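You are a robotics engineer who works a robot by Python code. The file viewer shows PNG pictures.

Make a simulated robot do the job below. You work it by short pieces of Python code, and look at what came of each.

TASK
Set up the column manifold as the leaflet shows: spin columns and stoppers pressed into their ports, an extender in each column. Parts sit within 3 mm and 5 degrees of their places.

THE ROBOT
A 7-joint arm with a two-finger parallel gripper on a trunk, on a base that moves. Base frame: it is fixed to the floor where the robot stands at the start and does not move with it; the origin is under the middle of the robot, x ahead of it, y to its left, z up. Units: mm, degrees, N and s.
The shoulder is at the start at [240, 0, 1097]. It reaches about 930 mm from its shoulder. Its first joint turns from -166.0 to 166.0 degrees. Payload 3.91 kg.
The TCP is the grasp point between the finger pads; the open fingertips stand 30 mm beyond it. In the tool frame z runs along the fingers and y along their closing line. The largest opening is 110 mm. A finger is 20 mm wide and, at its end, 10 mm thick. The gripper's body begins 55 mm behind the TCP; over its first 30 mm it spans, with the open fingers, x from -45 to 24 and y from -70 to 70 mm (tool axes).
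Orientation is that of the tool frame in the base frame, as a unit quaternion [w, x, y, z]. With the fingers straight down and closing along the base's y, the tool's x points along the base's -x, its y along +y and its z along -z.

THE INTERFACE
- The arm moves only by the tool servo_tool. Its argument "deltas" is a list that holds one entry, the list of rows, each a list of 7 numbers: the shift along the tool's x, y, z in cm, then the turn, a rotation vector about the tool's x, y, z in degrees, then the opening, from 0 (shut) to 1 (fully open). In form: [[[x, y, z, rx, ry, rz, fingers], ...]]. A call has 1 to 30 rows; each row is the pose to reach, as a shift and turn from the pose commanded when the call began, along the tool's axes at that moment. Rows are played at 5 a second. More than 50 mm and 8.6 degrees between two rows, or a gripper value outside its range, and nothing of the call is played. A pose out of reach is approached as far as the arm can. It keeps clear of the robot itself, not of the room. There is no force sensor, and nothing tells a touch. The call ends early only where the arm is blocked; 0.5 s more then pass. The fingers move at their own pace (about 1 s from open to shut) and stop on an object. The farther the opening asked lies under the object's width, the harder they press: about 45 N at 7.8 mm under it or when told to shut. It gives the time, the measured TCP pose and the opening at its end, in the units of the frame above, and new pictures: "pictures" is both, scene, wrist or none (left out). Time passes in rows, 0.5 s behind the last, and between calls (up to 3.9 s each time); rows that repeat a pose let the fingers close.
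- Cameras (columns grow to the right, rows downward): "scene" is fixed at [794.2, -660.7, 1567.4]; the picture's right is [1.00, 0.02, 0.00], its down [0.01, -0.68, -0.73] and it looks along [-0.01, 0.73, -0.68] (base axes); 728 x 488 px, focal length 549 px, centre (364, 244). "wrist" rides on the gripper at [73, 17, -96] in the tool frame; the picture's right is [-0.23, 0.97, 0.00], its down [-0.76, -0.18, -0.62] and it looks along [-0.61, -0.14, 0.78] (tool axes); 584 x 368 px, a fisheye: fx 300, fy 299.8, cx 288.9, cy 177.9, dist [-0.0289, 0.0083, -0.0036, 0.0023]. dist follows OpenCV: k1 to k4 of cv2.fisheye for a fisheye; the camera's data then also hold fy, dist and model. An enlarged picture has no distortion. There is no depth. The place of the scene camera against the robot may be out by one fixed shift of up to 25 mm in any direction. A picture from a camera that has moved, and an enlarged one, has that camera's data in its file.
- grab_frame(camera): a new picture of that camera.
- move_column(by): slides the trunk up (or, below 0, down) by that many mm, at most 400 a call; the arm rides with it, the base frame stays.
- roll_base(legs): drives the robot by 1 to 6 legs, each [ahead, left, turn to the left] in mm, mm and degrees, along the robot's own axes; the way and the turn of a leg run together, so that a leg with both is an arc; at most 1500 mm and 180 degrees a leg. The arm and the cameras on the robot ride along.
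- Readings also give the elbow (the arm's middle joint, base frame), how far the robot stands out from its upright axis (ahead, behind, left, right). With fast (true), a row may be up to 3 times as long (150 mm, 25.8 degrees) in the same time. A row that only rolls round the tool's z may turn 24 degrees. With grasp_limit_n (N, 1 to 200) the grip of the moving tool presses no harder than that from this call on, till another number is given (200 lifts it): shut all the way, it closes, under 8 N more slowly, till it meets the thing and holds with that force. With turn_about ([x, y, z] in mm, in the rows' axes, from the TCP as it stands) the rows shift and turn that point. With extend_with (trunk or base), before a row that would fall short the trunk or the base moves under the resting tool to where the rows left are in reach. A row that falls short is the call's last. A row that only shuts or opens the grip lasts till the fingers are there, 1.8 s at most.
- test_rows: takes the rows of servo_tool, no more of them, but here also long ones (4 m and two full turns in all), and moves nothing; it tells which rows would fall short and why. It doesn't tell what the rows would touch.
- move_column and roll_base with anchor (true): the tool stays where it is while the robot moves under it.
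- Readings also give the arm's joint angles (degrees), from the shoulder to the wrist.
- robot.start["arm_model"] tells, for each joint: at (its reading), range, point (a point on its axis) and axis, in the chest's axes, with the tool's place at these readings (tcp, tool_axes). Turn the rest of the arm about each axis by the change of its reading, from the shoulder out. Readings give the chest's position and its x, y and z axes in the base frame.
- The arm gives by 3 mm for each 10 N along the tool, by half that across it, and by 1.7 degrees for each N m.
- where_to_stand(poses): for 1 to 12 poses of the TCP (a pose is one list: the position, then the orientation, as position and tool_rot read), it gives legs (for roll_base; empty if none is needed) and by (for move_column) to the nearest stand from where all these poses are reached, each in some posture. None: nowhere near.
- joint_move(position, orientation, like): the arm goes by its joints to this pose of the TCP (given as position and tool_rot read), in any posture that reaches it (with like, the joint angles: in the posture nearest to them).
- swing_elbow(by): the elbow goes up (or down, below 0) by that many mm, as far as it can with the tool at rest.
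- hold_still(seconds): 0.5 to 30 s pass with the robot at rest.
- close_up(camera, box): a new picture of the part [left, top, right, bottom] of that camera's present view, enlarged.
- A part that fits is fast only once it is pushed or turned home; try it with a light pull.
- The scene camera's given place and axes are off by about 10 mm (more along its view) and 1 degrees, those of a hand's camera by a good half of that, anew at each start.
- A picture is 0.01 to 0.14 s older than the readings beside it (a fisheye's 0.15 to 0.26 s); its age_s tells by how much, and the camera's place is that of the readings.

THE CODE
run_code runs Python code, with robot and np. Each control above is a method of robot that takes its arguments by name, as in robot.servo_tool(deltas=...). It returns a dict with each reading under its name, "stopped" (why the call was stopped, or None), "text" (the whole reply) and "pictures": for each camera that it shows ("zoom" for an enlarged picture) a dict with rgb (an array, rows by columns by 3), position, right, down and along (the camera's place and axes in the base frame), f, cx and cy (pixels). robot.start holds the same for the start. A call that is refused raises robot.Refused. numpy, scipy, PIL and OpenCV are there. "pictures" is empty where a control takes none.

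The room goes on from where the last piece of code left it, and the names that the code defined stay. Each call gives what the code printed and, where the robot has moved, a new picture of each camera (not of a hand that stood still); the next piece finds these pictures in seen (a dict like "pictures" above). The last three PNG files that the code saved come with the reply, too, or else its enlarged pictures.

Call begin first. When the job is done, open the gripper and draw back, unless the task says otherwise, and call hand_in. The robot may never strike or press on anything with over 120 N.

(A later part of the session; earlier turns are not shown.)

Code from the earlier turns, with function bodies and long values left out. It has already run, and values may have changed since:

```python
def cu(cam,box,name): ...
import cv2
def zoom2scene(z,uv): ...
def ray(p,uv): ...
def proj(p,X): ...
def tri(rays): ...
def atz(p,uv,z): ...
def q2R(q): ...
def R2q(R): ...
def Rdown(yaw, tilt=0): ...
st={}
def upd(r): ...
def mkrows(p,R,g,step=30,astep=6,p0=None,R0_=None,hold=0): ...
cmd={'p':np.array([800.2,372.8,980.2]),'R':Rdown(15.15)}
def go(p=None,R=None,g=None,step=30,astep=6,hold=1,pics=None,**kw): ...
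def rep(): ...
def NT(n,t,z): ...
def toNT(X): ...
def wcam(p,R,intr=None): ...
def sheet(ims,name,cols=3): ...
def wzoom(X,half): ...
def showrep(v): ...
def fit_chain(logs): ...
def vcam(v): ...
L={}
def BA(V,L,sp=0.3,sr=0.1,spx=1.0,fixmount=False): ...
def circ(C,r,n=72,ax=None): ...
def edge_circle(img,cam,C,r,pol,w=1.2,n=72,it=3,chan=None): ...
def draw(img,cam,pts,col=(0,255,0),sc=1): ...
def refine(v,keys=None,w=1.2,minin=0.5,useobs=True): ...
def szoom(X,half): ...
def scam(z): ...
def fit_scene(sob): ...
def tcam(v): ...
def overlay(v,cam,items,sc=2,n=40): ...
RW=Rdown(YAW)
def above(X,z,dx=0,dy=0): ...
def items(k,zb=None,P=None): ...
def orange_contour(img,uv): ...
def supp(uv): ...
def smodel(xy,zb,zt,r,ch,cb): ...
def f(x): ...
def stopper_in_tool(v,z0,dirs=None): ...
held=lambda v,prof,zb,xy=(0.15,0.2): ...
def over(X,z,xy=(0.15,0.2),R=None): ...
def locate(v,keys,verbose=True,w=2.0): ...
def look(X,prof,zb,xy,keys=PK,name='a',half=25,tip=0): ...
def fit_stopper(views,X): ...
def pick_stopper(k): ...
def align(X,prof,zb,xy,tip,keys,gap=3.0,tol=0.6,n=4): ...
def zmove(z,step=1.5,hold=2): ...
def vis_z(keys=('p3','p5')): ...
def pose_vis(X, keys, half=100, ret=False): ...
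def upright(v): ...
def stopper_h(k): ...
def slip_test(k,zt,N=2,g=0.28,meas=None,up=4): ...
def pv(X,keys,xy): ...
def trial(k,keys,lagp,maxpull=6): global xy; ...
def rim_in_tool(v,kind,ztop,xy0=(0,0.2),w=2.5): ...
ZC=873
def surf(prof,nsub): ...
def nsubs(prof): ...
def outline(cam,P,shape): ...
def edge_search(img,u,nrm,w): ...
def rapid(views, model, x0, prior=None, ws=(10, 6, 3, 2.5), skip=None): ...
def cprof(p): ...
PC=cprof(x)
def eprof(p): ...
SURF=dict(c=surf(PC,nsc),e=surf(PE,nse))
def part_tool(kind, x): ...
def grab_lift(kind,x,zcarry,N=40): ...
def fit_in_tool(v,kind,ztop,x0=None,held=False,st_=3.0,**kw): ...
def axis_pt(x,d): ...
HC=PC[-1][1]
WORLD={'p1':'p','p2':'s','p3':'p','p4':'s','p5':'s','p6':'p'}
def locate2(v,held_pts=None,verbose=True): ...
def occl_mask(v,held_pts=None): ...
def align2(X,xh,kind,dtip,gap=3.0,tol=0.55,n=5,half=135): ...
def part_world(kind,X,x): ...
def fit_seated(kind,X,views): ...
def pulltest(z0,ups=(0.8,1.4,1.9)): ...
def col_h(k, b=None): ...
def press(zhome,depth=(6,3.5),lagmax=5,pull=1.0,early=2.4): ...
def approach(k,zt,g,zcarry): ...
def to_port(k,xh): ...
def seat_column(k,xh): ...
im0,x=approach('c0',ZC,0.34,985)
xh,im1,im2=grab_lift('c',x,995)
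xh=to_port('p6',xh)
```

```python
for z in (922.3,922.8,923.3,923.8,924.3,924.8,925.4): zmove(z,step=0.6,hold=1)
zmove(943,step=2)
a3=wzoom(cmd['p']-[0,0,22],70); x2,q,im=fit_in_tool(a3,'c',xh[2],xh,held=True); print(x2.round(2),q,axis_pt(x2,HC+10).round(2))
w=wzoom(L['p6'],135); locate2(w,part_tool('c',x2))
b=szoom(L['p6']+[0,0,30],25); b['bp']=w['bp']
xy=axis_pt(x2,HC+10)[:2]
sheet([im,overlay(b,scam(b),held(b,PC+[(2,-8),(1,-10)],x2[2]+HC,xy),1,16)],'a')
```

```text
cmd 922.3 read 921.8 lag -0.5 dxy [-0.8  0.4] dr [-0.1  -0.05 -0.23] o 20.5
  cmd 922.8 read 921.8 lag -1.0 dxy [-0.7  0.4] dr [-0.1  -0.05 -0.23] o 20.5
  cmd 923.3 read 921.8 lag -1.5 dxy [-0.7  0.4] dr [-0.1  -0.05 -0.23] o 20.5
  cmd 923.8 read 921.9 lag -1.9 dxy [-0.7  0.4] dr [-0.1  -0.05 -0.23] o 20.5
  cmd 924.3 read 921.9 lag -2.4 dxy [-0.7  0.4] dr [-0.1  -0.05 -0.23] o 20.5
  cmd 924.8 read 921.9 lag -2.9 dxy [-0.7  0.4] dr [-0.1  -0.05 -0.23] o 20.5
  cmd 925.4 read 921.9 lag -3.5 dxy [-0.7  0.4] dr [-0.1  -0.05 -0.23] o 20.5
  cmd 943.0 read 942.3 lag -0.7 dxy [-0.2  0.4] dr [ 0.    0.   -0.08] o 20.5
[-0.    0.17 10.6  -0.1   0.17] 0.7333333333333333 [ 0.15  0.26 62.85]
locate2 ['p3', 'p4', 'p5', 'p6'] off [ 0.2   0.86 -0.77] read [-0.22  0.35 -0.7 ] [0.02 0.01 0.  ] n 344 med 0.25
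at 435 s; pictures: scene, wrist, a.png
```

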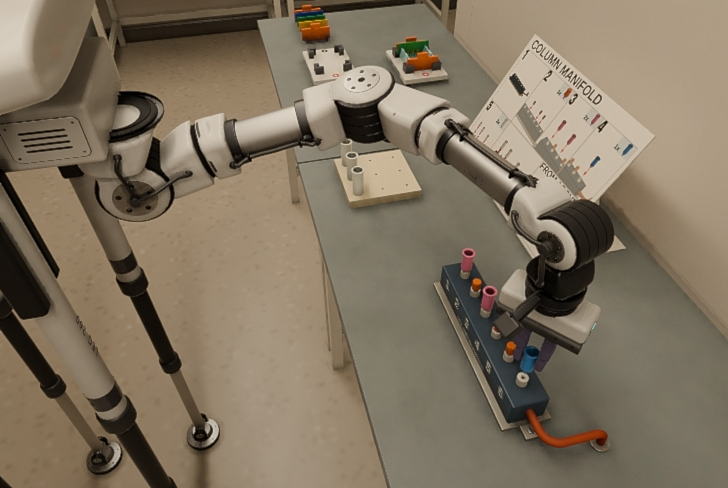

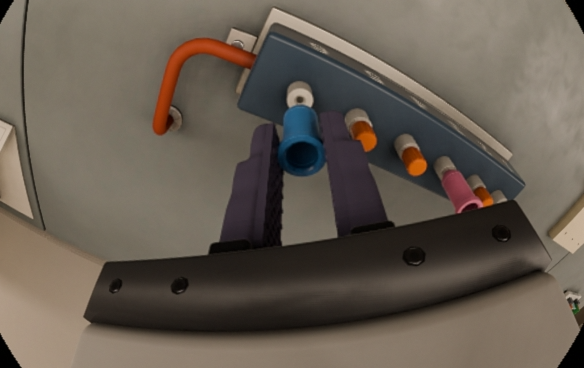

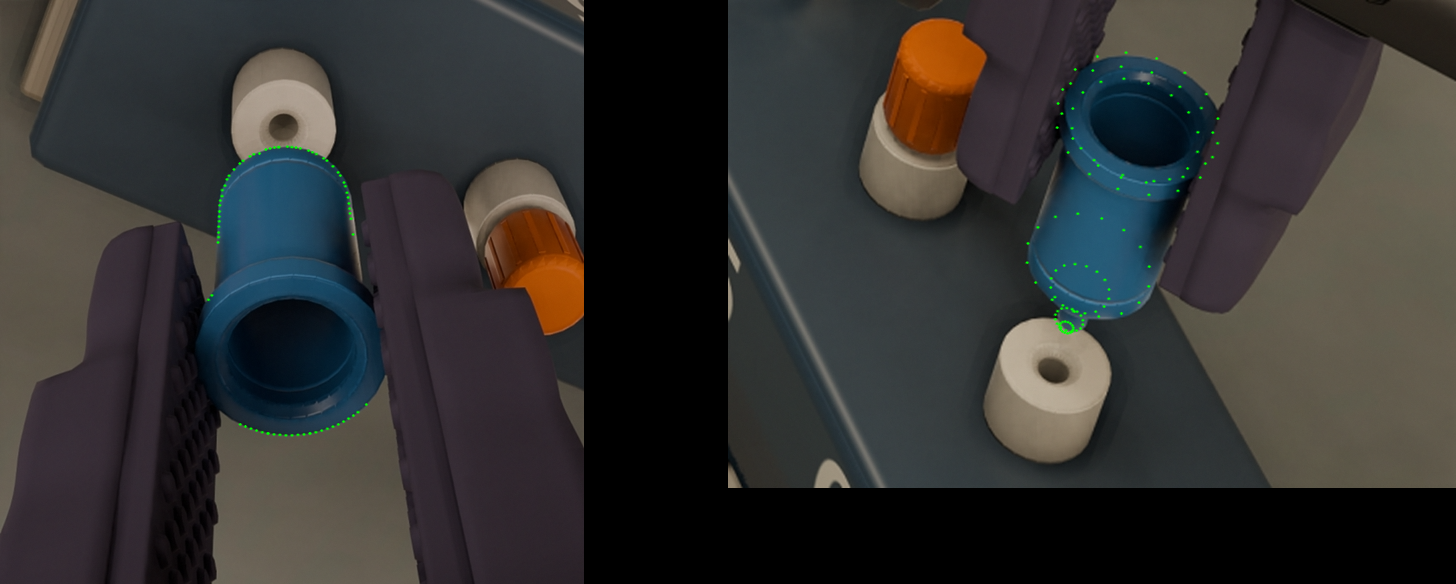

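```python
def press(zhome,depth=(6,3.5),lagmax=5,pull=1.4,early=2.4):
    for d in depth:
        lag=zmove(zhome+d)
        if lag>early: print('resists early'); zmove(cmd['p'][2]+6,step=2); return False
    for i in range(10):
        lag=zmove(cmd['p'][2]-1.5,step=0.75)
        if lag>lagmax-0.5: break
    z0=st['p'][2]; print('stop at',z0,'expected',round(zhome,1)); z0=(z0+zhome)/2 if abs(z0-zhome)<1.6 else z0
    zmove(z0-1.0,step=1.2,hold=1); r0=st['p'].copy()
    zmove(z0+pull-0.6,step=0.6,hold=1); zmove(z0+pull,step=0.6); mv=np.abs(st['p']-r0).max()
    print('pull: reading changed by',round(mv,2))
    zmove(z0-2.5,step=1.2,hold=1); zmove(z0-0.5,step=1,hold=1)
    return mv<0.45 and np.abs(st['p']-r0).max()<0.45
xh=x2
e,w=align2(L['p6'],xh,'c',HC+10,tol=0.55,n=4)
seat_column('p6',xh)
```

```text
locate2 ['p3', 'p4', 'p5', 'p6'] off [-0.13  0.41 -0.71] read [-1.27  0.32 -0.65] [ 0.01 -0.    0.01] n 330 med 0.28
  tip err [-0.23 -0.86  2.79]
locate2 ['p3', 'p4', 'p5', 'p6'] off [ 0.01 -0.01 -0.42] read [-1.43 -0.28 -0.45] [0.02 0.   0.  ] n 333 med 0.27
  tip err [ 0.07 -0.67  3.08]
locate2 ['p3', 'p4', 'p5', 'p6'] off [-0.72  0.69 -0.29] read [-0.57  1.1   0.25] [-0.03  0.    0.01] n 326 med 0.28
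  tip err [-0.72  0.44  3.21]
locate2 ['p3', 'p4', 'p5', 'p6'] off [-0.23  0.88 -1.36] read [-1.38  0.67 -1.45] [0.02 0.   0.01] n 334 med 0.26
  tip err [0.28 0.38 2.14]
  cmd 928.8 read 928.1 lag -0.7 dxy [-0.8  0.7] dr [ 0.    0.   -0.08] o 20.5
  cmd 926.3 read 924.5 lag -1.8 dxy [-0.5  0.7] dr [ 0.    0.   -0.08] o 20.5
  cmd 924.8 read 924.6 lag -0.2 dxy [-1.3  0.2] dr [ 0.    0.   -0.08] o 20.5
  cmd 923.3 read 922.5 lag -0.8 dxy [-0.3  1.4] dr [ 0.    0.   -0.08] o 20.5
  cmd 921.8 read 922.7 lag 0.9 dxy [-0.5  1.4] dr [-0.15 -0.21 -0.23] o 20.5
  cmd 920.3 read 922.7 lag 2.4 dxy [-0.5  1.4] dr [-0.15 -0.21 -0.23] o 20.5
  cmd 918.8 read 922.7 lag 3.9 dxy [-0.5  1.4] dr [-0.15 -0.21 -0.23] o 20.5
  cmd 917.3 read 922.7 lag 5.4 dxy [-0.5  1.4] dr [-0.15 -0.21 -0.23] o 20.5
stop at 922.7 expected 922.8
  cmd 921.8 read 922.7 lag 0.9 dxy [-0.5  1.4] dr [-0.15 -0.21 -0.23] o 20.5
  cmd 923.6 read 922.7 lag -0.9 dxy [-0.4  1.3] dr [-0.05 -0.15 -0.23] o 20.5
  cmd 924.2 read 922.7 lag -1.5 dxy [-0.4  1.3] dr [-0.05 -0.15 -0.23] o 20.5
pull: reading changed by 0.1
  cmd 920.3 read 922.7 lag 2.4 dxy [-0.5  1.4] dr [-0.15 -0.21 -0.23] o 20.5
  cmd 922.3 read 922.7 lag 0.4 dxy [-0.5  1.4] dr [-0.05 -0.15 -0.23] o 20.5
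True
held in hand [-0.86  0.63]
t=455.0 p=[ 999.  -202.2  976.3] dp=[-1.4  0.9 -1. ] dr=[-0.15 -0.21 -0.23] o=37.4 j=[-3.6, 106.0, 93.4, 73.0, -106.2, -91.3, -109.3]
released [-0.86  0.62]
at 455 s; pictures: scene, wrist, a.png
```

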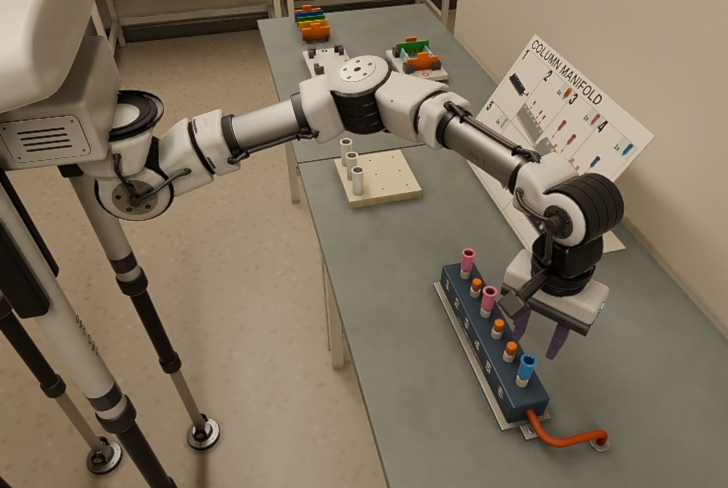

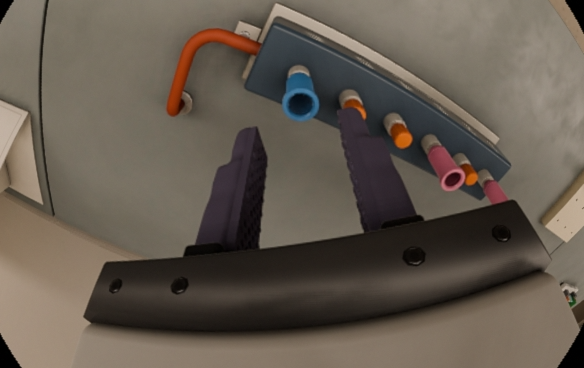

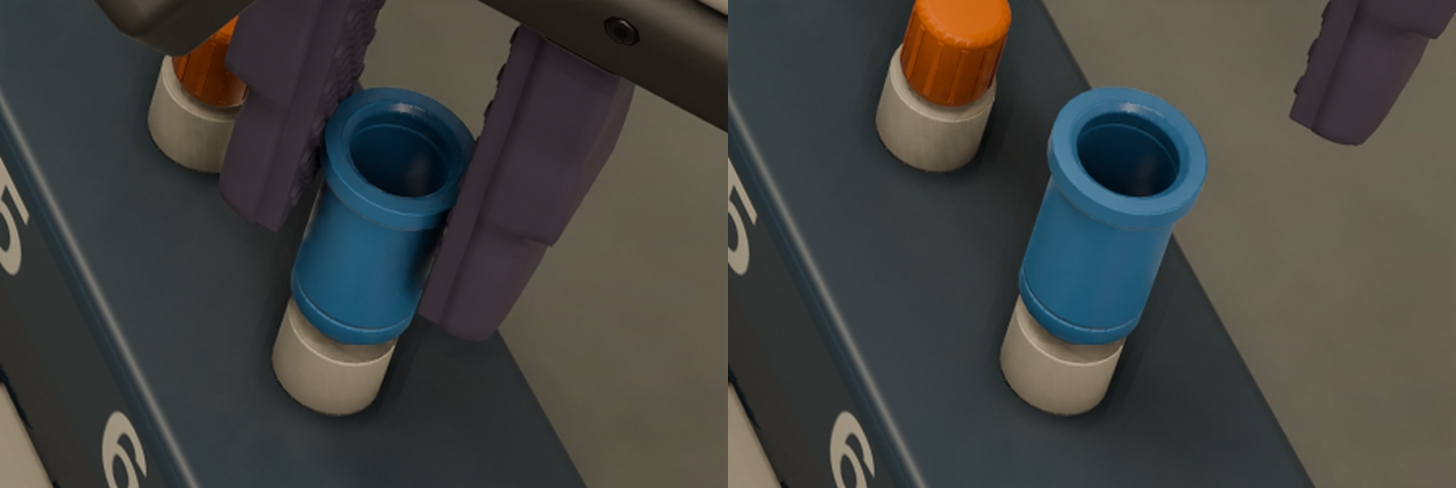

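```python
PE=[(11.9,0.0),(11.9,58.3),(13.43,58.3),(13.43,60.25)]; SURF['e']=surf(PE,nsubs(PE)); HE=60.25
ZE=889
im0,x=approach('e0',ZE,0.36,1000)
b=szoom(L['e0']-[0,0,20],35)
sheet([im0,b],'a')
```

```text
t=461.3 p=[736.5 281.3 923. ] dp=[-1.2  0.6  1. ] dr=[ 0.02 -0.11  0.04] o=39.2 j=[-87.3, 96.3, 83.9, 118.3, -98.4, -92.3, -33.2]
hover [ 0.52 -0.79] 13.28 0.56
t=463.0 p=[737.8 280.7 888.7] dp=[ 0.3  0.6 -0.3] dr=[ 0.02 -0.11  0.04] o=39.2 j=[-87.3, 94.3, 87.9, 119.1, -94.7, -89.6, -33.6]
in tool [-0.21  0.33  8.6   0.08  0.25] 0.79
at 463 s; pictures: scene, wrist, a.png
```

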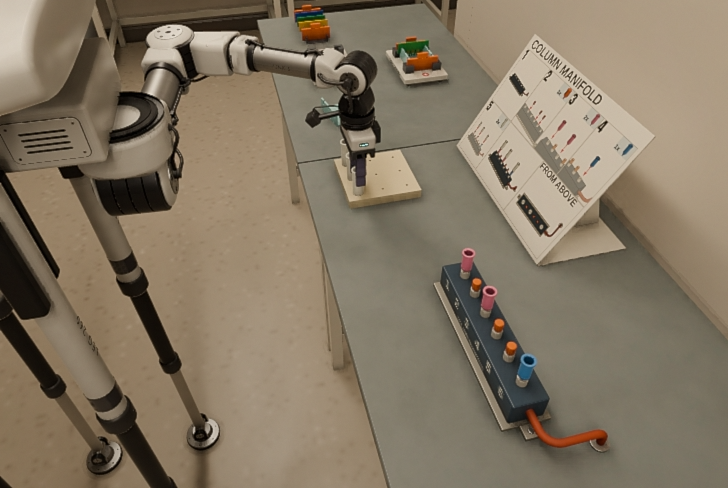

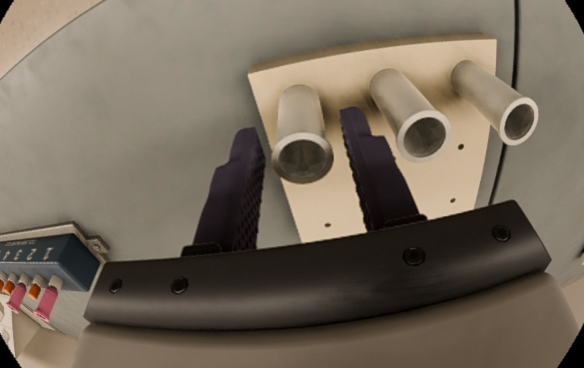

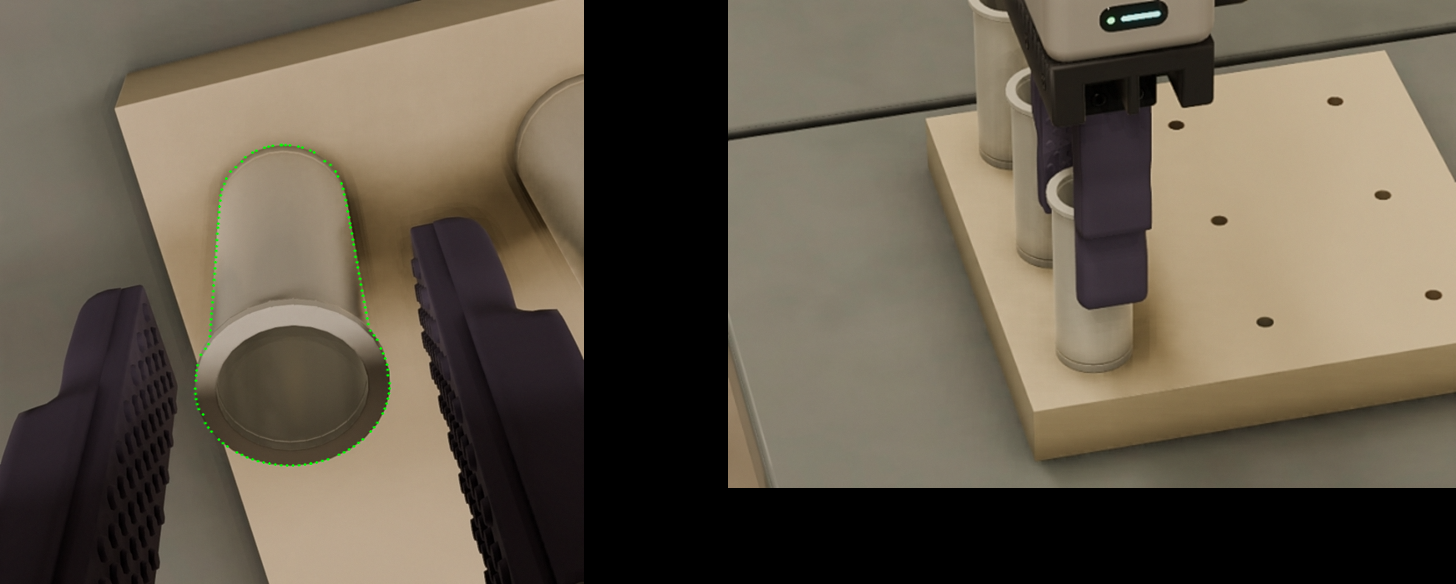

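```python
def ezoom(): return wzoom(cmd['p']-[0,0,30],85)
def grab_lift_e(x,zcarry,N=40):
    go(g=0.0,hold=6,grasp_limit_n=N); rep()
    x1,q,im1=fit_in_tool(ezoom(),'e',x[2],x,held=True); print('gripped',x1.round(2),round(q,2))
    go(cmd['p']+[0,0,24],step=3,hold=0); go([cmd['p'][0],cmd['p'][1],zcarry],step=15,hold=2); rep()
    x2,q,im2=fit_in_tool(ezoom(),'e',x[2],x1,held=True); print('lifted',x2.round(2),round(q,2))
    return x2,im1,im2
xh,im1,im2=grab_lift_e(x,1025)
b=szoom(cmd['p']-[0,0,55],30)
sheet([im1,im2,b],'a',2)
```

```text
t=465.2 p=[737.8 280.7 888.8] dp=[ 0.3  0.6 -0.2] dr=[ 0.02 -0.11  0.04] o=25.6 j=[-87.3, 94.3, 87.9, 119.1, -94.7, -89.6, -33.6]
gripped [-0.1   0.14  8.6  -0.25  0.18] 0.83
t=469.6 p=[ 737.4  281.1 1023.5] dp=[-0.1  1.  -1.5] dr=[ 0.03 -0.23  0.04] o=25.6 j=[-86.4, 103.1, 73.1, 113.2, -108.9, -99.7, -32.0]
lifted [-0.1   0.14  8.6  -0.16  0.2 ] 0.88
at 470 s; pictures: scene, wrist, a.png
```

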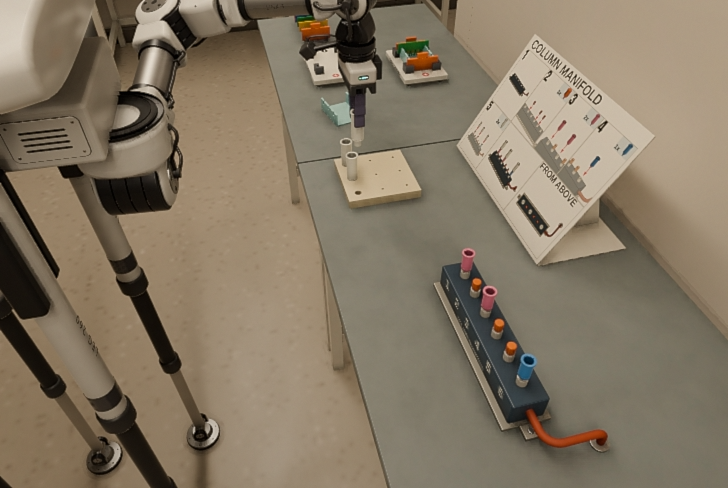

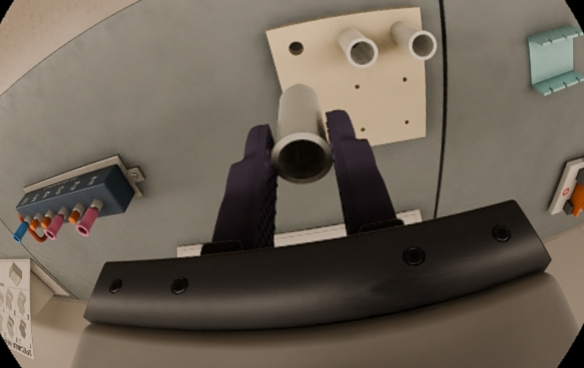

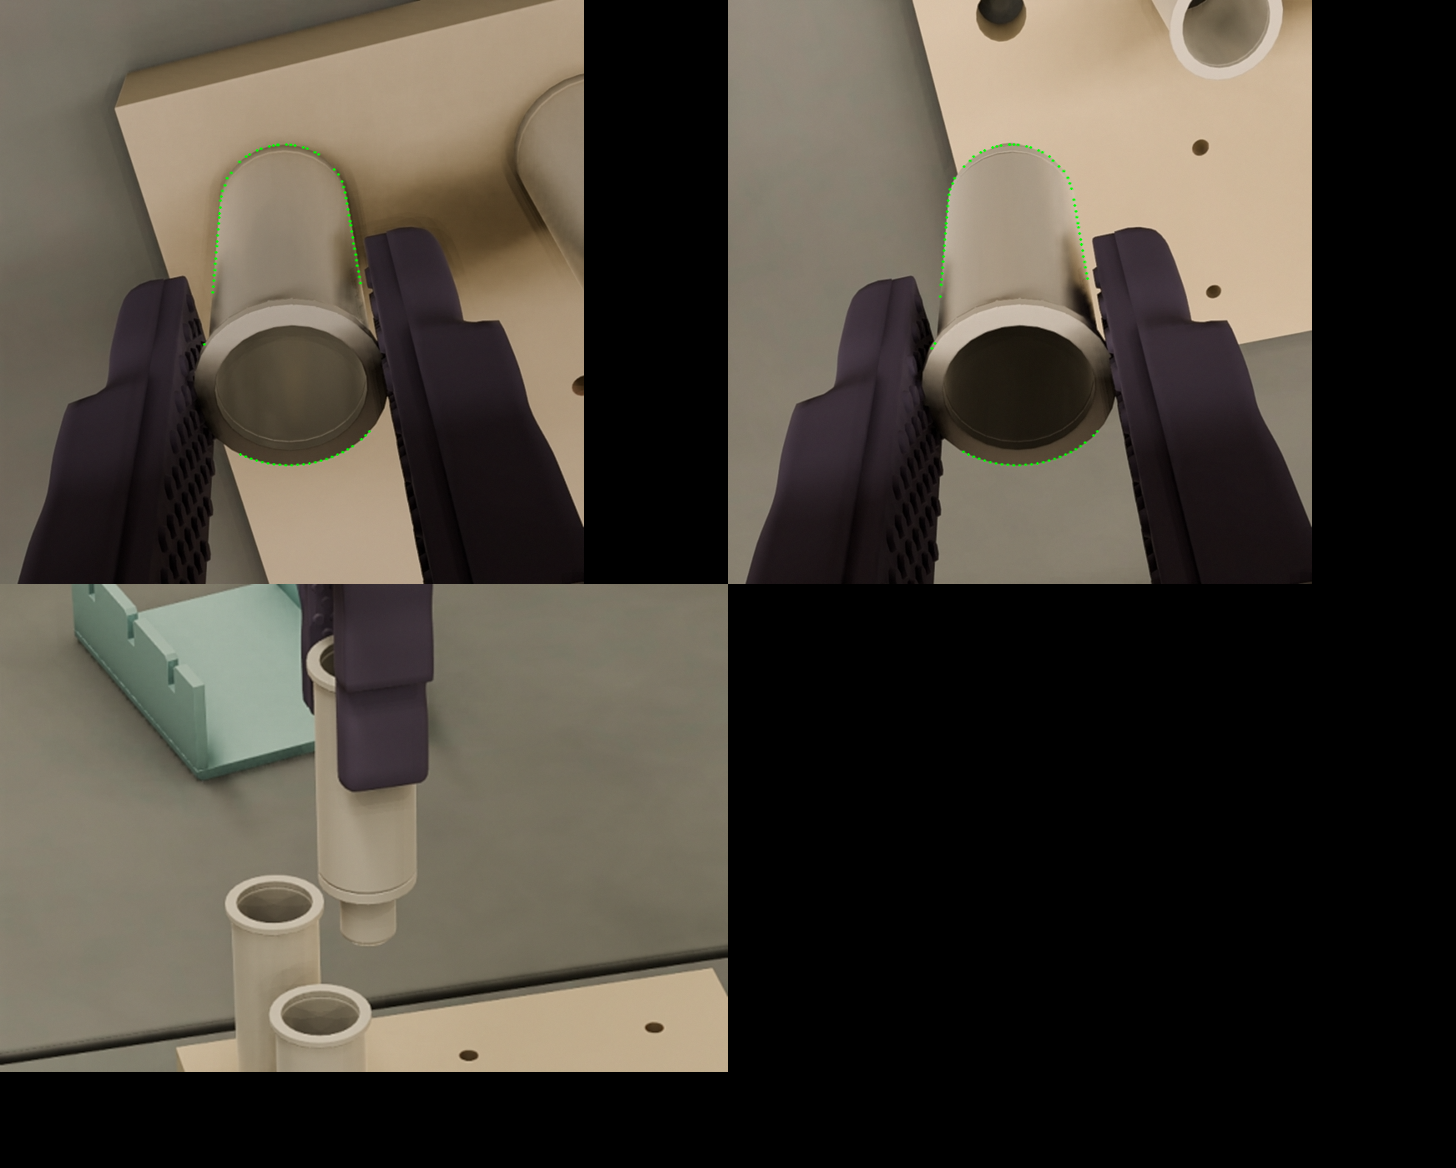

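```python
SP=15.0
def ctop(k): return L[k]+[0,0,HC-0.1]
def to_column(k,xh):
    go(over(L[k],1030,R=RW),RW,step=22,hold=1)
    go(over(L[k],1008,R=RW),step=8,hold=2); rep()
    xh,q,im=fit_in_tool(ezoom(),'e',xh[2],xh,held=True); print(xh.round(2),q,axis_pt(xh,HE+SP).round(2))
    w=wzoom(L[k]+[0,0,30],135); locate2(w,part_tool('e',xh)); e=w['bp']+w['bR']@axis_pt(xh,HE+SP)-ctop(k); print(toNT(e).round(2))
    b=szoom(ctop(k)+[0,0,15],28); b['bp']=w['bp']
    xy=axis_pt(xh,HE+SP)[:2]
    sheet([w['ov'],overlay(b,scam(b),held(b,[(11.9,0),(6.8,-SP+1),(6,-SP)],xh[2]+HE,xy)+[(ctop(k),10.8)],1,20)],'a')
    return xh,e
xh,e=to_column('p6',xh)
```

```text
t=476.3 p=[ 998.3 -203.6 1006.8] dp=[-1.4 -0.8 -1.2] dr=[ 0.02 -0.11  0.04] o=25.6 j=[-3.2, 107.3, 90.7, 71.4, -106.6, -94.7, -70.5]
[-0.14  0.13  8.6  -0.29  0.29] 0.8478260869565217 [ 0.25  0.51 83.85]
locate2 ['p4', 'p5', 'p6'] off [-0.56  0.8  -1.  ] read [-1.53 -0.38 -1.2 ] [ 0.05 -0.01  0.  ] n 356 med 0.25
[-0.63  1.18 11.21]
at 476 s; pictures: scene, wrist, a.png
```

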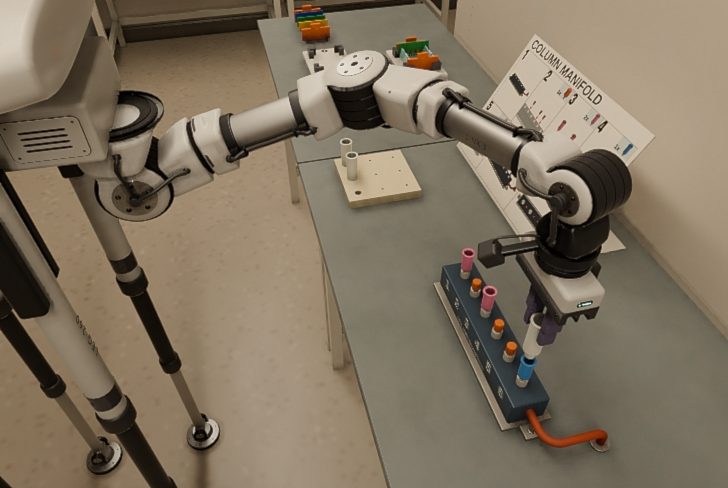

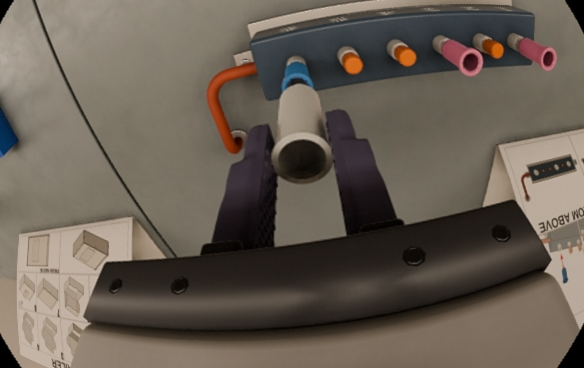

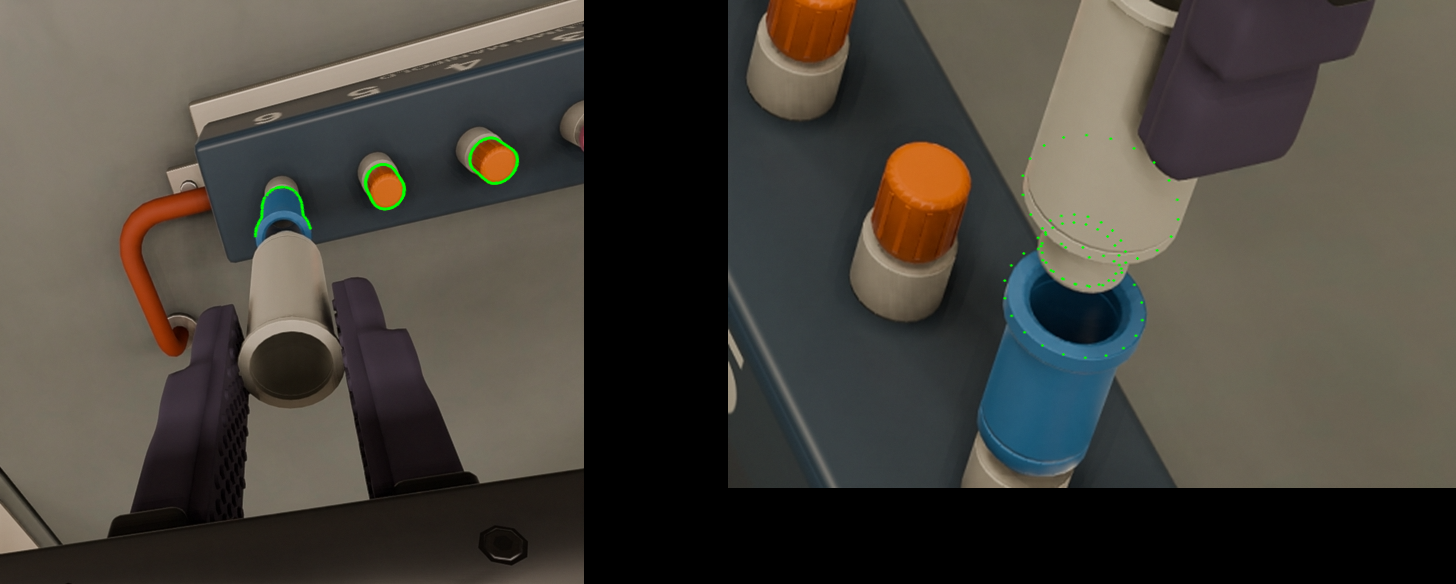

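```python
go(cmd['p']-0.8*np.array([e[0],e[1],0]),hold=0)
e,w=align2(ctop('p6'),xh,'e',HE+SP,gap=3.5,tol=0.5,n=5)
zh=ctop('p6')[2]+xh[2]+HE+0.4
b0=szoom(ctop('p6')+[0,0,0],28)
for d in (13,10,7):
    lag=zmove(zh+d)
    if lag>2.2: print('resists'); break
b=szoom(ctop('p6')+[0,0,0],28)
print(fit_in_tool(ezoom(),'e',xh[2],xh,held=True)[0].round(2),col_h('p6')[0])
sheet([b0,b],'a')
```

```text
locate2 ['p4', 'p5', 'p6'] off [-0.46  0.26 -1.1 ] read [-1.46 -0.74 -1.09] [ 0.02 -0.01  0.01] n 350 med 0.25
  tip err [-0.03 -0.35  2.9 ]
  cmd 994.2 read 994.2 lag 0.0 dxy [-2.  -0.1] dr [ 0.03 -0.23  0.04] o 25.6
  cmd 991.2 read 990.4 lag -0.8 dxy [ 0.2 -1.2] dr [ 0.02 -0.11  0.04] o 25.6
  cmd 988.2 read 989.2 lag 1.0 dxy [-1.5  0.9] dr [ 0.02 -0.11  0.04] o 25.6
[-0.1   0.14  8.6  -0.25  0.09] [-0.88  0.62]
at 481 s; pictures: scene, wrist, a.png
```

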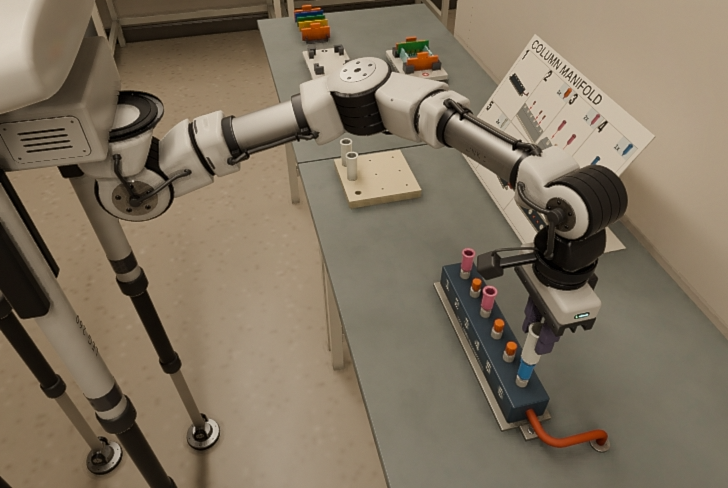

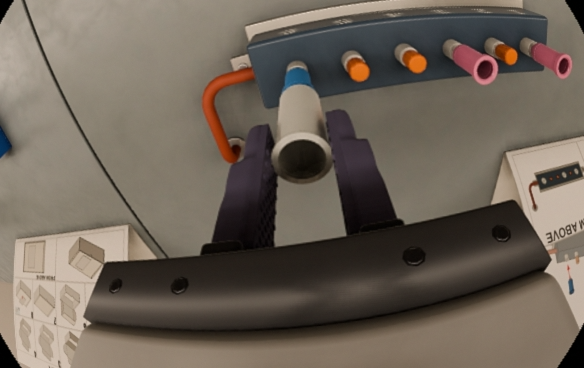

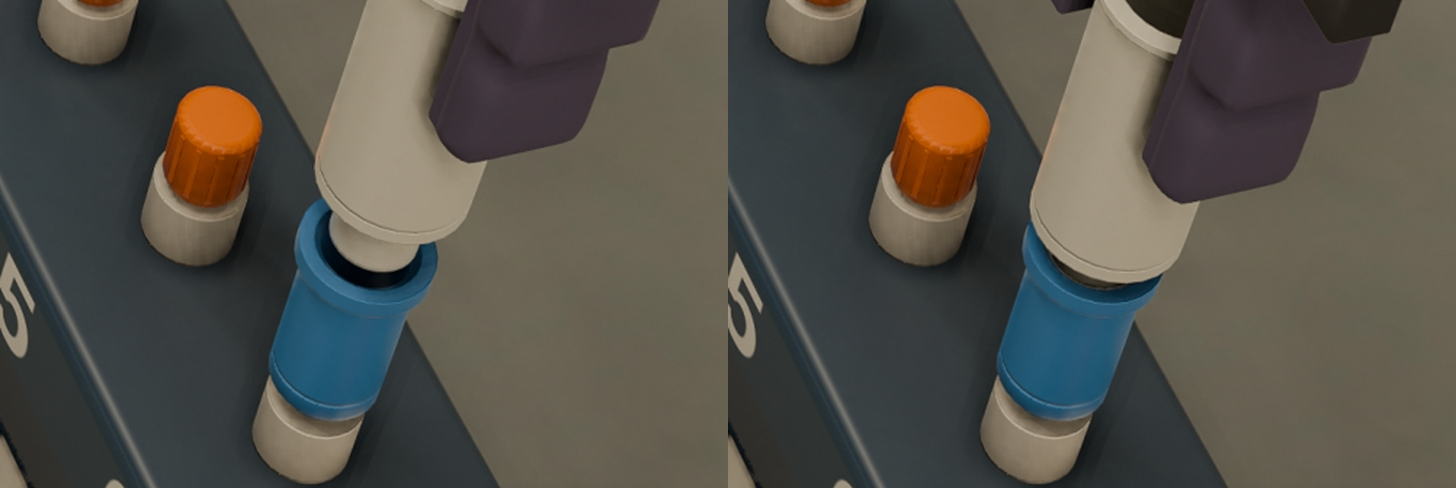

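```python
ok=press(zh,depth=(5,3.5),pull=1.2); print(ok)
b=szoom(ctop('p6')+[0,0,0],28)
print(fit_in_tool(ezoom(),'e',xh[2],xh,held=True)[0].round(2),col_h('p6')[0])
sheet([b],'a')
```

```text
cmd 986.2 read 985.6 lag -0.6 dxy [-1.1 -0. ] dr [ 0.02 -0.11  0.04] o 25.6
  cmd 984.7 read 984.5 lag -0.2 dxy [-0.8  1.4] dr [ 0.02 -0.11  0.04] o 25.6
  cmd 983.2 read 982.2 lag -1.0 dxy [-1.8  0.2] dr [ 0.02 -0.11  0.04] o 25.6
  cmd 981.7 read 981.6 lag -0.1 dxy [-2.8  1.8] dr [ 0.02 -0.11  0.04] o 25.6
  cmd 980.2 read 981.3 lag 1.1 dxy [-0.1 -0.3] dr [ 0.03 -0.23  0.04] o 25.6
  cmd 978.7 read 981.2 lag 2.5 dxy [-0.1 -0.3] dr [ 0.03 -0.23  0.04] o 25.6
  cmd 977.2 read 981.2 lag 4.0 dxy [-0.3 -0.2] dr [ 0.05 -0.34  0.04] o 25.6
  cmd 975.7 read 981.2 lag 5.5 dxy [-0.3 -0.1] dr [-0.06 -0.36  0.04] o 25.6
stop at 981.2 expected 981.2
  cmd 980.2 read 981.3 lag 1.1 dxy [-0.3 -0.7] dr [ 0.26 -0.19 -0.07] o 25.6
  cmd 981.8 read 980.6 lag -1.2 dxy [-0.7 -0.5] dr [ 0.15 -0.21 -0.07] o 25.6
  cmd 982.4 read 982.8 lag 0.4 dxy [-1.7  0.5] dr [ 0.15 -0.21 -0.07] o 25.6
pull: reading changed by 1.7
  cmd 978.7 read 980.3 lag 1.6 dxy [-0.7  0.8] dr [-0.1  -0.13 -0.07] o 25.6
  cmd 980.7 read 980.3 lag -0.4 dxy [-0.7  0.8] dr [ 0.02 -0.11 -0.07] o 25.6
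False
[-0.13  0.14  8.6  -0.28  0.15] [-0.87  0.62]
at 493 s; pictures: scene, wrist, a.png
```

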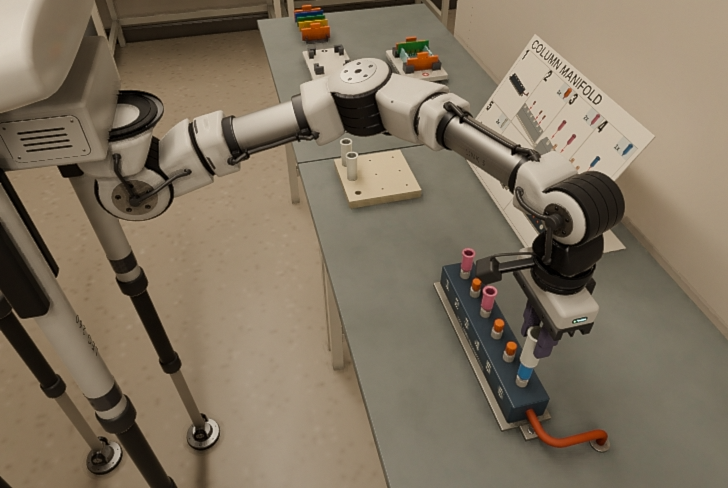

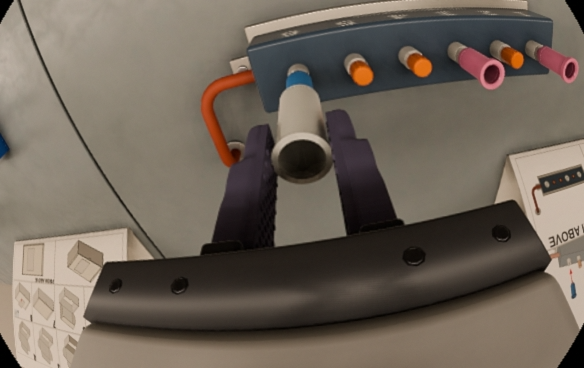

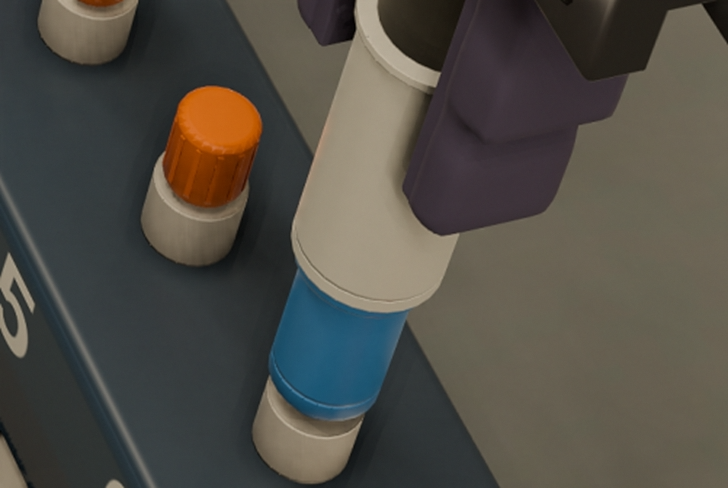

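```python
bfl=b
zmove(zh+24,step=2.5)
e,w=align2(ctop('p6'),xh,'e',HE+SP,gap=3.5,tol=0.5,n=5)
for d in (12,7,4,2.5,1.5,0.7,0,-1,-2.5): zmove(zh+d,step=1.5,hold=1)
b1=szoom(ctop('p6'),28)
for d in (-5,-7.5,-10): zmove(zh+d,step=1.25,hold=1)
b2=szoom(ctop('p6'),28)
for d in (-4,-2,-1,-0.5,0,0.4,0.8,1.2,1.6): zmove(zh+d,step=1.5,hold=1)
b3=szoom(ctop('p6'),28)
print(col_h('p6')[0])
sheet([cv2.resize(v['rgb'][200:430,240:470],None,fx=2,fy=2,interpolation=cv2.INTER_CUBIC) for v in (bfl,b1,b2,b3)],'a',4)
```

```text
cmd 1005.2 read 1004.6 lag -0.6 dxy [-3.1  0. ] dr [ 0.    0.   -0.07] o 25.6
locate2 ['p4', 'p5', 'p6'] off [-0.49  0.8  -0.5 ] read [-1.55  0.84 -0.39] [ 0.   -0.02  0.  ] n 349 med 0.25
  tip err [-0.06  0.16  3.5 ]
  cmd 993.2 read 994.1 lag 0.9 dxy [-0.2 -0. ] dr [ 0.03 -0.23 -0.07] o 25.6
  cmd 988.2 read 987.0 lag -1.2 dxy [-1.5  0.4] dr [ 0.03 -0.23 -0.07] o 25.6
  cmd 985.2 read 985.5 lag 0.3 dxy [-0.   0.6] dr [ 0.03 -0.23 -0.07] o 25.6
  cmd 983.7 read 984.6 lag 0.9 dxy [-0.8  1.2] dr [ 0.03 -0.23 -0.07] o 25.6
  cmd 982.7 read 983.9 lag 1.2 dxy [-0.9  0.6] dr [ 0.03 -0.23 -0.07] o 25.6
  cmd 981.9 read 980.9 lag -1.0 dxy [-0.8  0.5] dr [ 0.03 -0.23 -0.07] o 25.6
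  cmd 981.2 read 980.9 lag -0.3 dxy [-0.8  0.5] dr [ 0.03 -0.23 -0.07] o 25.6
  cmd 980.2 read 980.8 lag 0.6 dxy [-0.2 -0. ] dr [ 0.03 -0.23 -0.07] o 25.6
  cmd 978.7 read 980.8 lag 2.1 dxy [-0.4  0. ] dr [-0.08 -0.24  0.04] o 25.6
  cmd 976.2 read 980.8 lag 4.6 dxy [-0.6  0.2] dr [-0.06 -0.36  0.04] o 25.6
  cmd 973.7 read 980.8 lag 7.1 dxy [-0.7  0.2] dr [-0.05 -0.47 -0.07] o 25.6
  cmd 971.2 read 980.9 lag 9.7 dxy [-1.   0.4] dr [-0.16 -0.49  0.04] o 25.6
  cmd 977.2 read 980.9 lag 3.7 dxy [-0.8  0.3] dr [-0.06 -0.36 -0.07] o 25.6
  cmd 979.2 read 980.9 lag 1.7 dxy [-0.7  0.2] dr [-0.08 -0.24 -0.07] o 25.6
  cmd 980.2 read 980.9 lag 0.7 dxy [-0.7  0.2] dr [-0.08 -0.24 -0.07] o 25.6
  cmd 980.7 read 980.9 lag 0.2 dxy [-0.7  0.1] dr [-0.08 -0.24 -0.07] o 25.6
  cmd 981.2 read 980.9 lag -0.3 dxy [-0.7  0.2] dr [ 0.02 -0.11  0.04] o 25.6
  cmd 981.6 read 980.9 lag -0.7 dxy [-0.7  0.1] dr [ 0.02 -0.11  0.04] o 25.6
  cmd 982.0 read 981.9 lag -0.1 dxy [-1.1  0.7] dr [ 0.02 -0.11  0.04] o 25.6
  cmd 982.4 read 981.9 lag -0.5 dxy [-1.1  0.7] dr [ 0.02 -0.11  0.04] o 25.6
  cmd 982.8 read 981.8 lag -1.0 dxy [-1.1  0.7] dr [ 0.02 -0.11  0.04] o 25.6
[-0.85  0.61]
at 510 s; pictures: scene, wrist, a.png
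```

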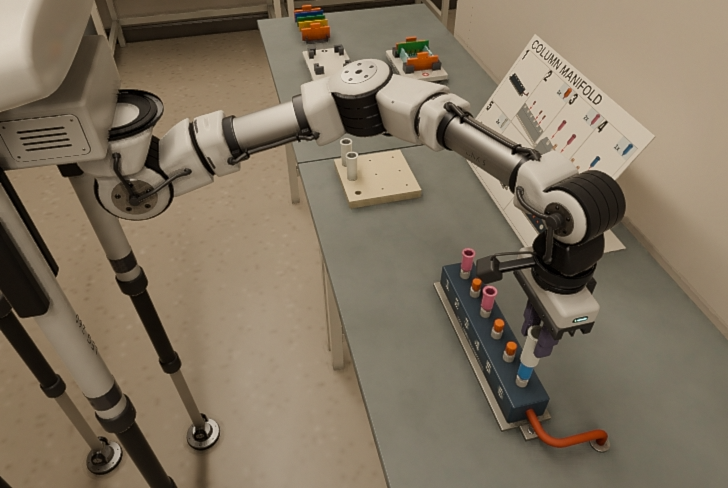

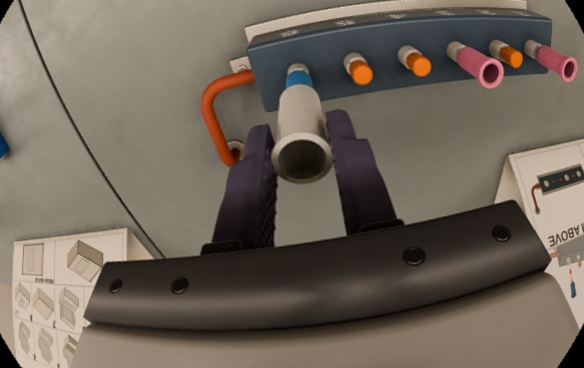

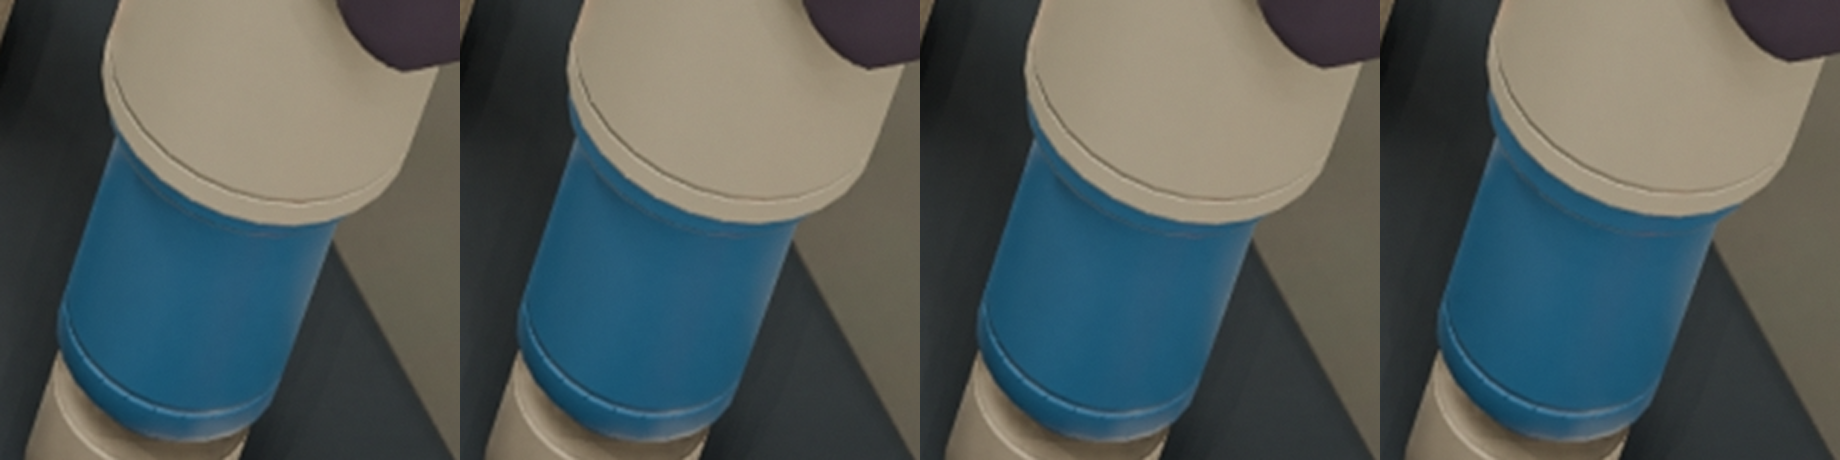

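```python
def release_e(k):
    go(g=0.36,hold=6); go([cmd['p'][0],cmd['p'][1],1035],step=6,hold=2); rep()
    w=wzoom(L[k]+[0,0,60],135); locate2(w)
    b=szoom(L[k]+[0,0,50],42)
    x,q,A=rapid([(w['rgb'],vcam(w),0),(b['rgb'],scam(b),0)],lambda y,kk:part_world('e',ctop(k),y)+[y[3],y[4],0],[0,0,0,0,0],prior=lambda y:np.tile(y[3:]*0.5,100),ws=(8,5,3,2)); print('extender tilt x,y, dz, dx, dy',x.round(2),round(q,2))
    print('column',col_h(k)[0]); sheet([w,b],'a')
zmove(zh-2.2,step=1); zmove(zh-1.0,step=1)
release_e('p6')
```

```text
cmd 979.0 read 979.6 lag 0.6 dxy [-1.4  0.6] dr [-0.31 -0.28  0.04] o 25.6
  cmd 980.2 read 979.6 lag -0.6 dxy [-1.4  0.4] dr [ 0.03 -0.23 -0.07] o 25.6
t=516.6 p=[ 999.6 -203.8 1034.8] dp=[-0.8 -0.2 -0.2] dr=[ 0.03 -0.23 -0.07] o=39.7 j=[-2.1, 109.4, 90.0, 68.5, -108.0, -96.8, -69.2]
locate2 ['p3', 'p4', 'p5', 'p6'] off [ 0.34 -0.52 -0.38] read [-0.84  0.02 -0.2 ] [-0.03 -0.04  0.05] n 417 med 0.28
extender tilt x,y, dz, dx, dy [ 0.02  0.22 -0.06  0.49 -0.43] 0.96
column [-0.89  0.62]
at 517 s; pictures: scene, wrist, a.png
```

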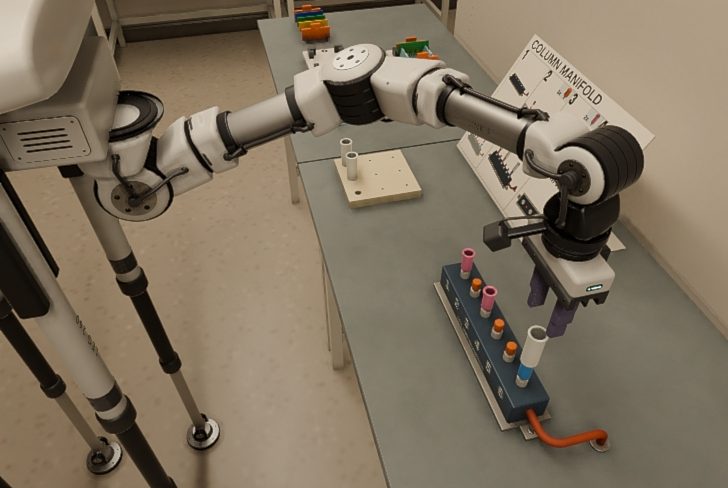

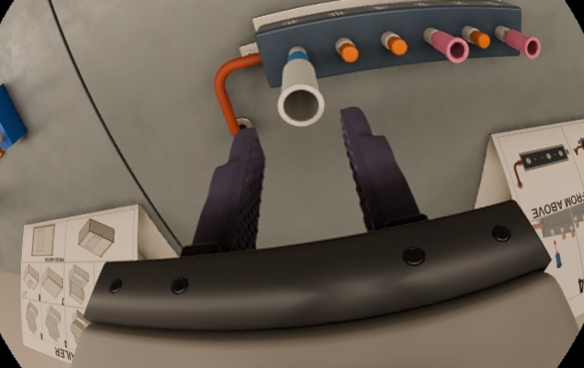

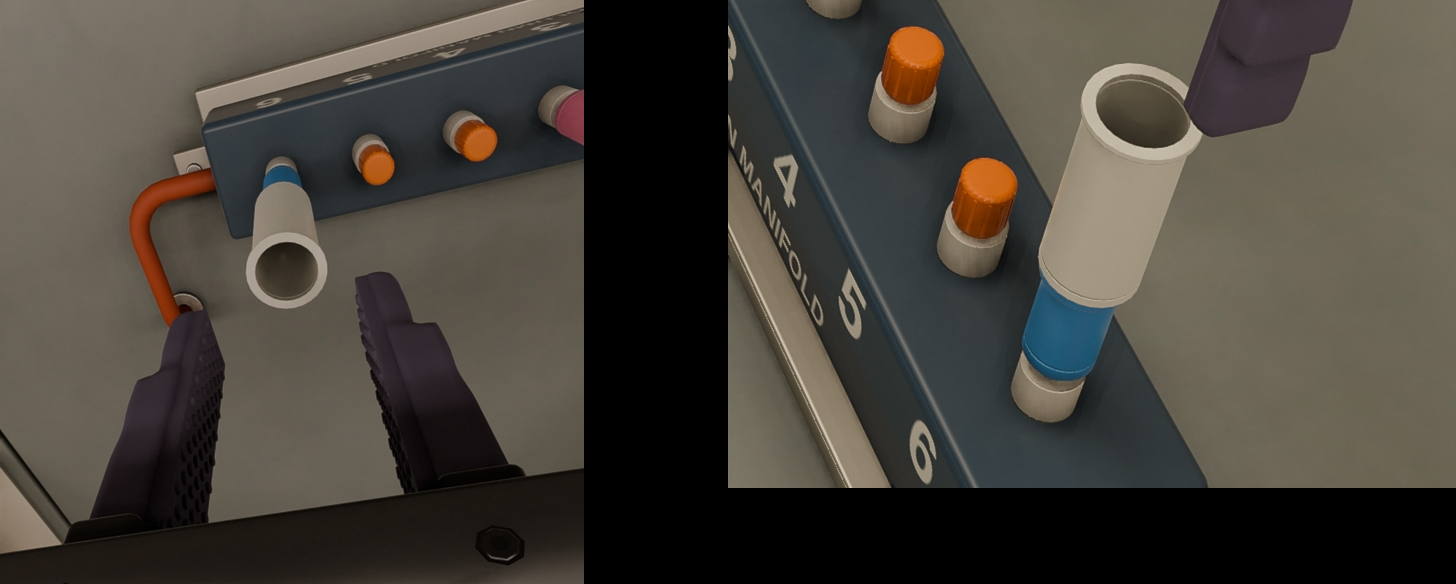

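```python
im0,x=approach('e1',ZE,0.36,1035)
xh,im1,im2=grab_lift_e(x,1030)
sheet([im0,im1,im2],'b')
xh,e=to_column('p3',xh)
```

```text
t=522.9 p=[720.7 334.3 922.4] dp=[-1.2  0.6  0.4] dr=[-0.02  0.11  0.04] o=39.7 j=[-90.6, 94.6, 83.5, 113.0, -96.9, -94.2, -24.5]
hover [ 0.   -0.28] 13.24 0.58
t=524.6 p=[721.3 334.5 888. ] dp=[-0.7  1.1 -1. ] dr=[-0.13  0.1   0.04] o=39.7 j=[-90.8, 92.5, 87.2, 113.6, -93.5, -91.6, -24.6]
in tool [ 0.71 -0.35  8.25  0.14 -0.59] 0.88
in tool [ 0.08  0.36  8.7   0.05 -0.35] 0.9
t=527.5 p=[721.3 333.3 889.4] dp=[-0.5  0.3  0.4] dr=[-0.02  0.11  0.04] o=25.9 j=[-90.8, 92.4, 87.2, 113.8, -93.4, -91.6, -24.8]
gripped [-0.89  0.15  8.7  -0.25  0.41] 0.84
t=531.8 p=[ 722.   332.2 1030. ] dp=[ 0.2 -0.8  0. ] dr=[-0.02  0.11  0.04] o=25.9 j=[-89.3, 102.6, 73.5, 107.6, -107.4, -101.5, -23.5]
lifted [-0.86  0.12  8.7  -0.12  0.34] 0.89
t=537.8 p=[ 961.2  -76.7 1008.2] dp=[-1.3 -0.4  0.2] dr=[-0.02  0.11  0.04] o=25.9 j=[-24.1, 109.9, 88.4, 88.8, -109.9, -91.9, -67.0]
[-0.89  0.02  8.7  -0.33  0.45] 0.8068181818181818 [-0.29  0.45 83.95]
locate2 ['p1', 'p2', 'p3', 'p4', 'p5', 'p6'] off [-0.32  0.21  0.22] read [-1.37 -0.09  0.2 ] [ 0.   -0.03  0.02] n 703 med 0.25
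[ 0.15  0.46 12.58]
at 538 s; pictures: scene, wrist, b.png, a.png
```

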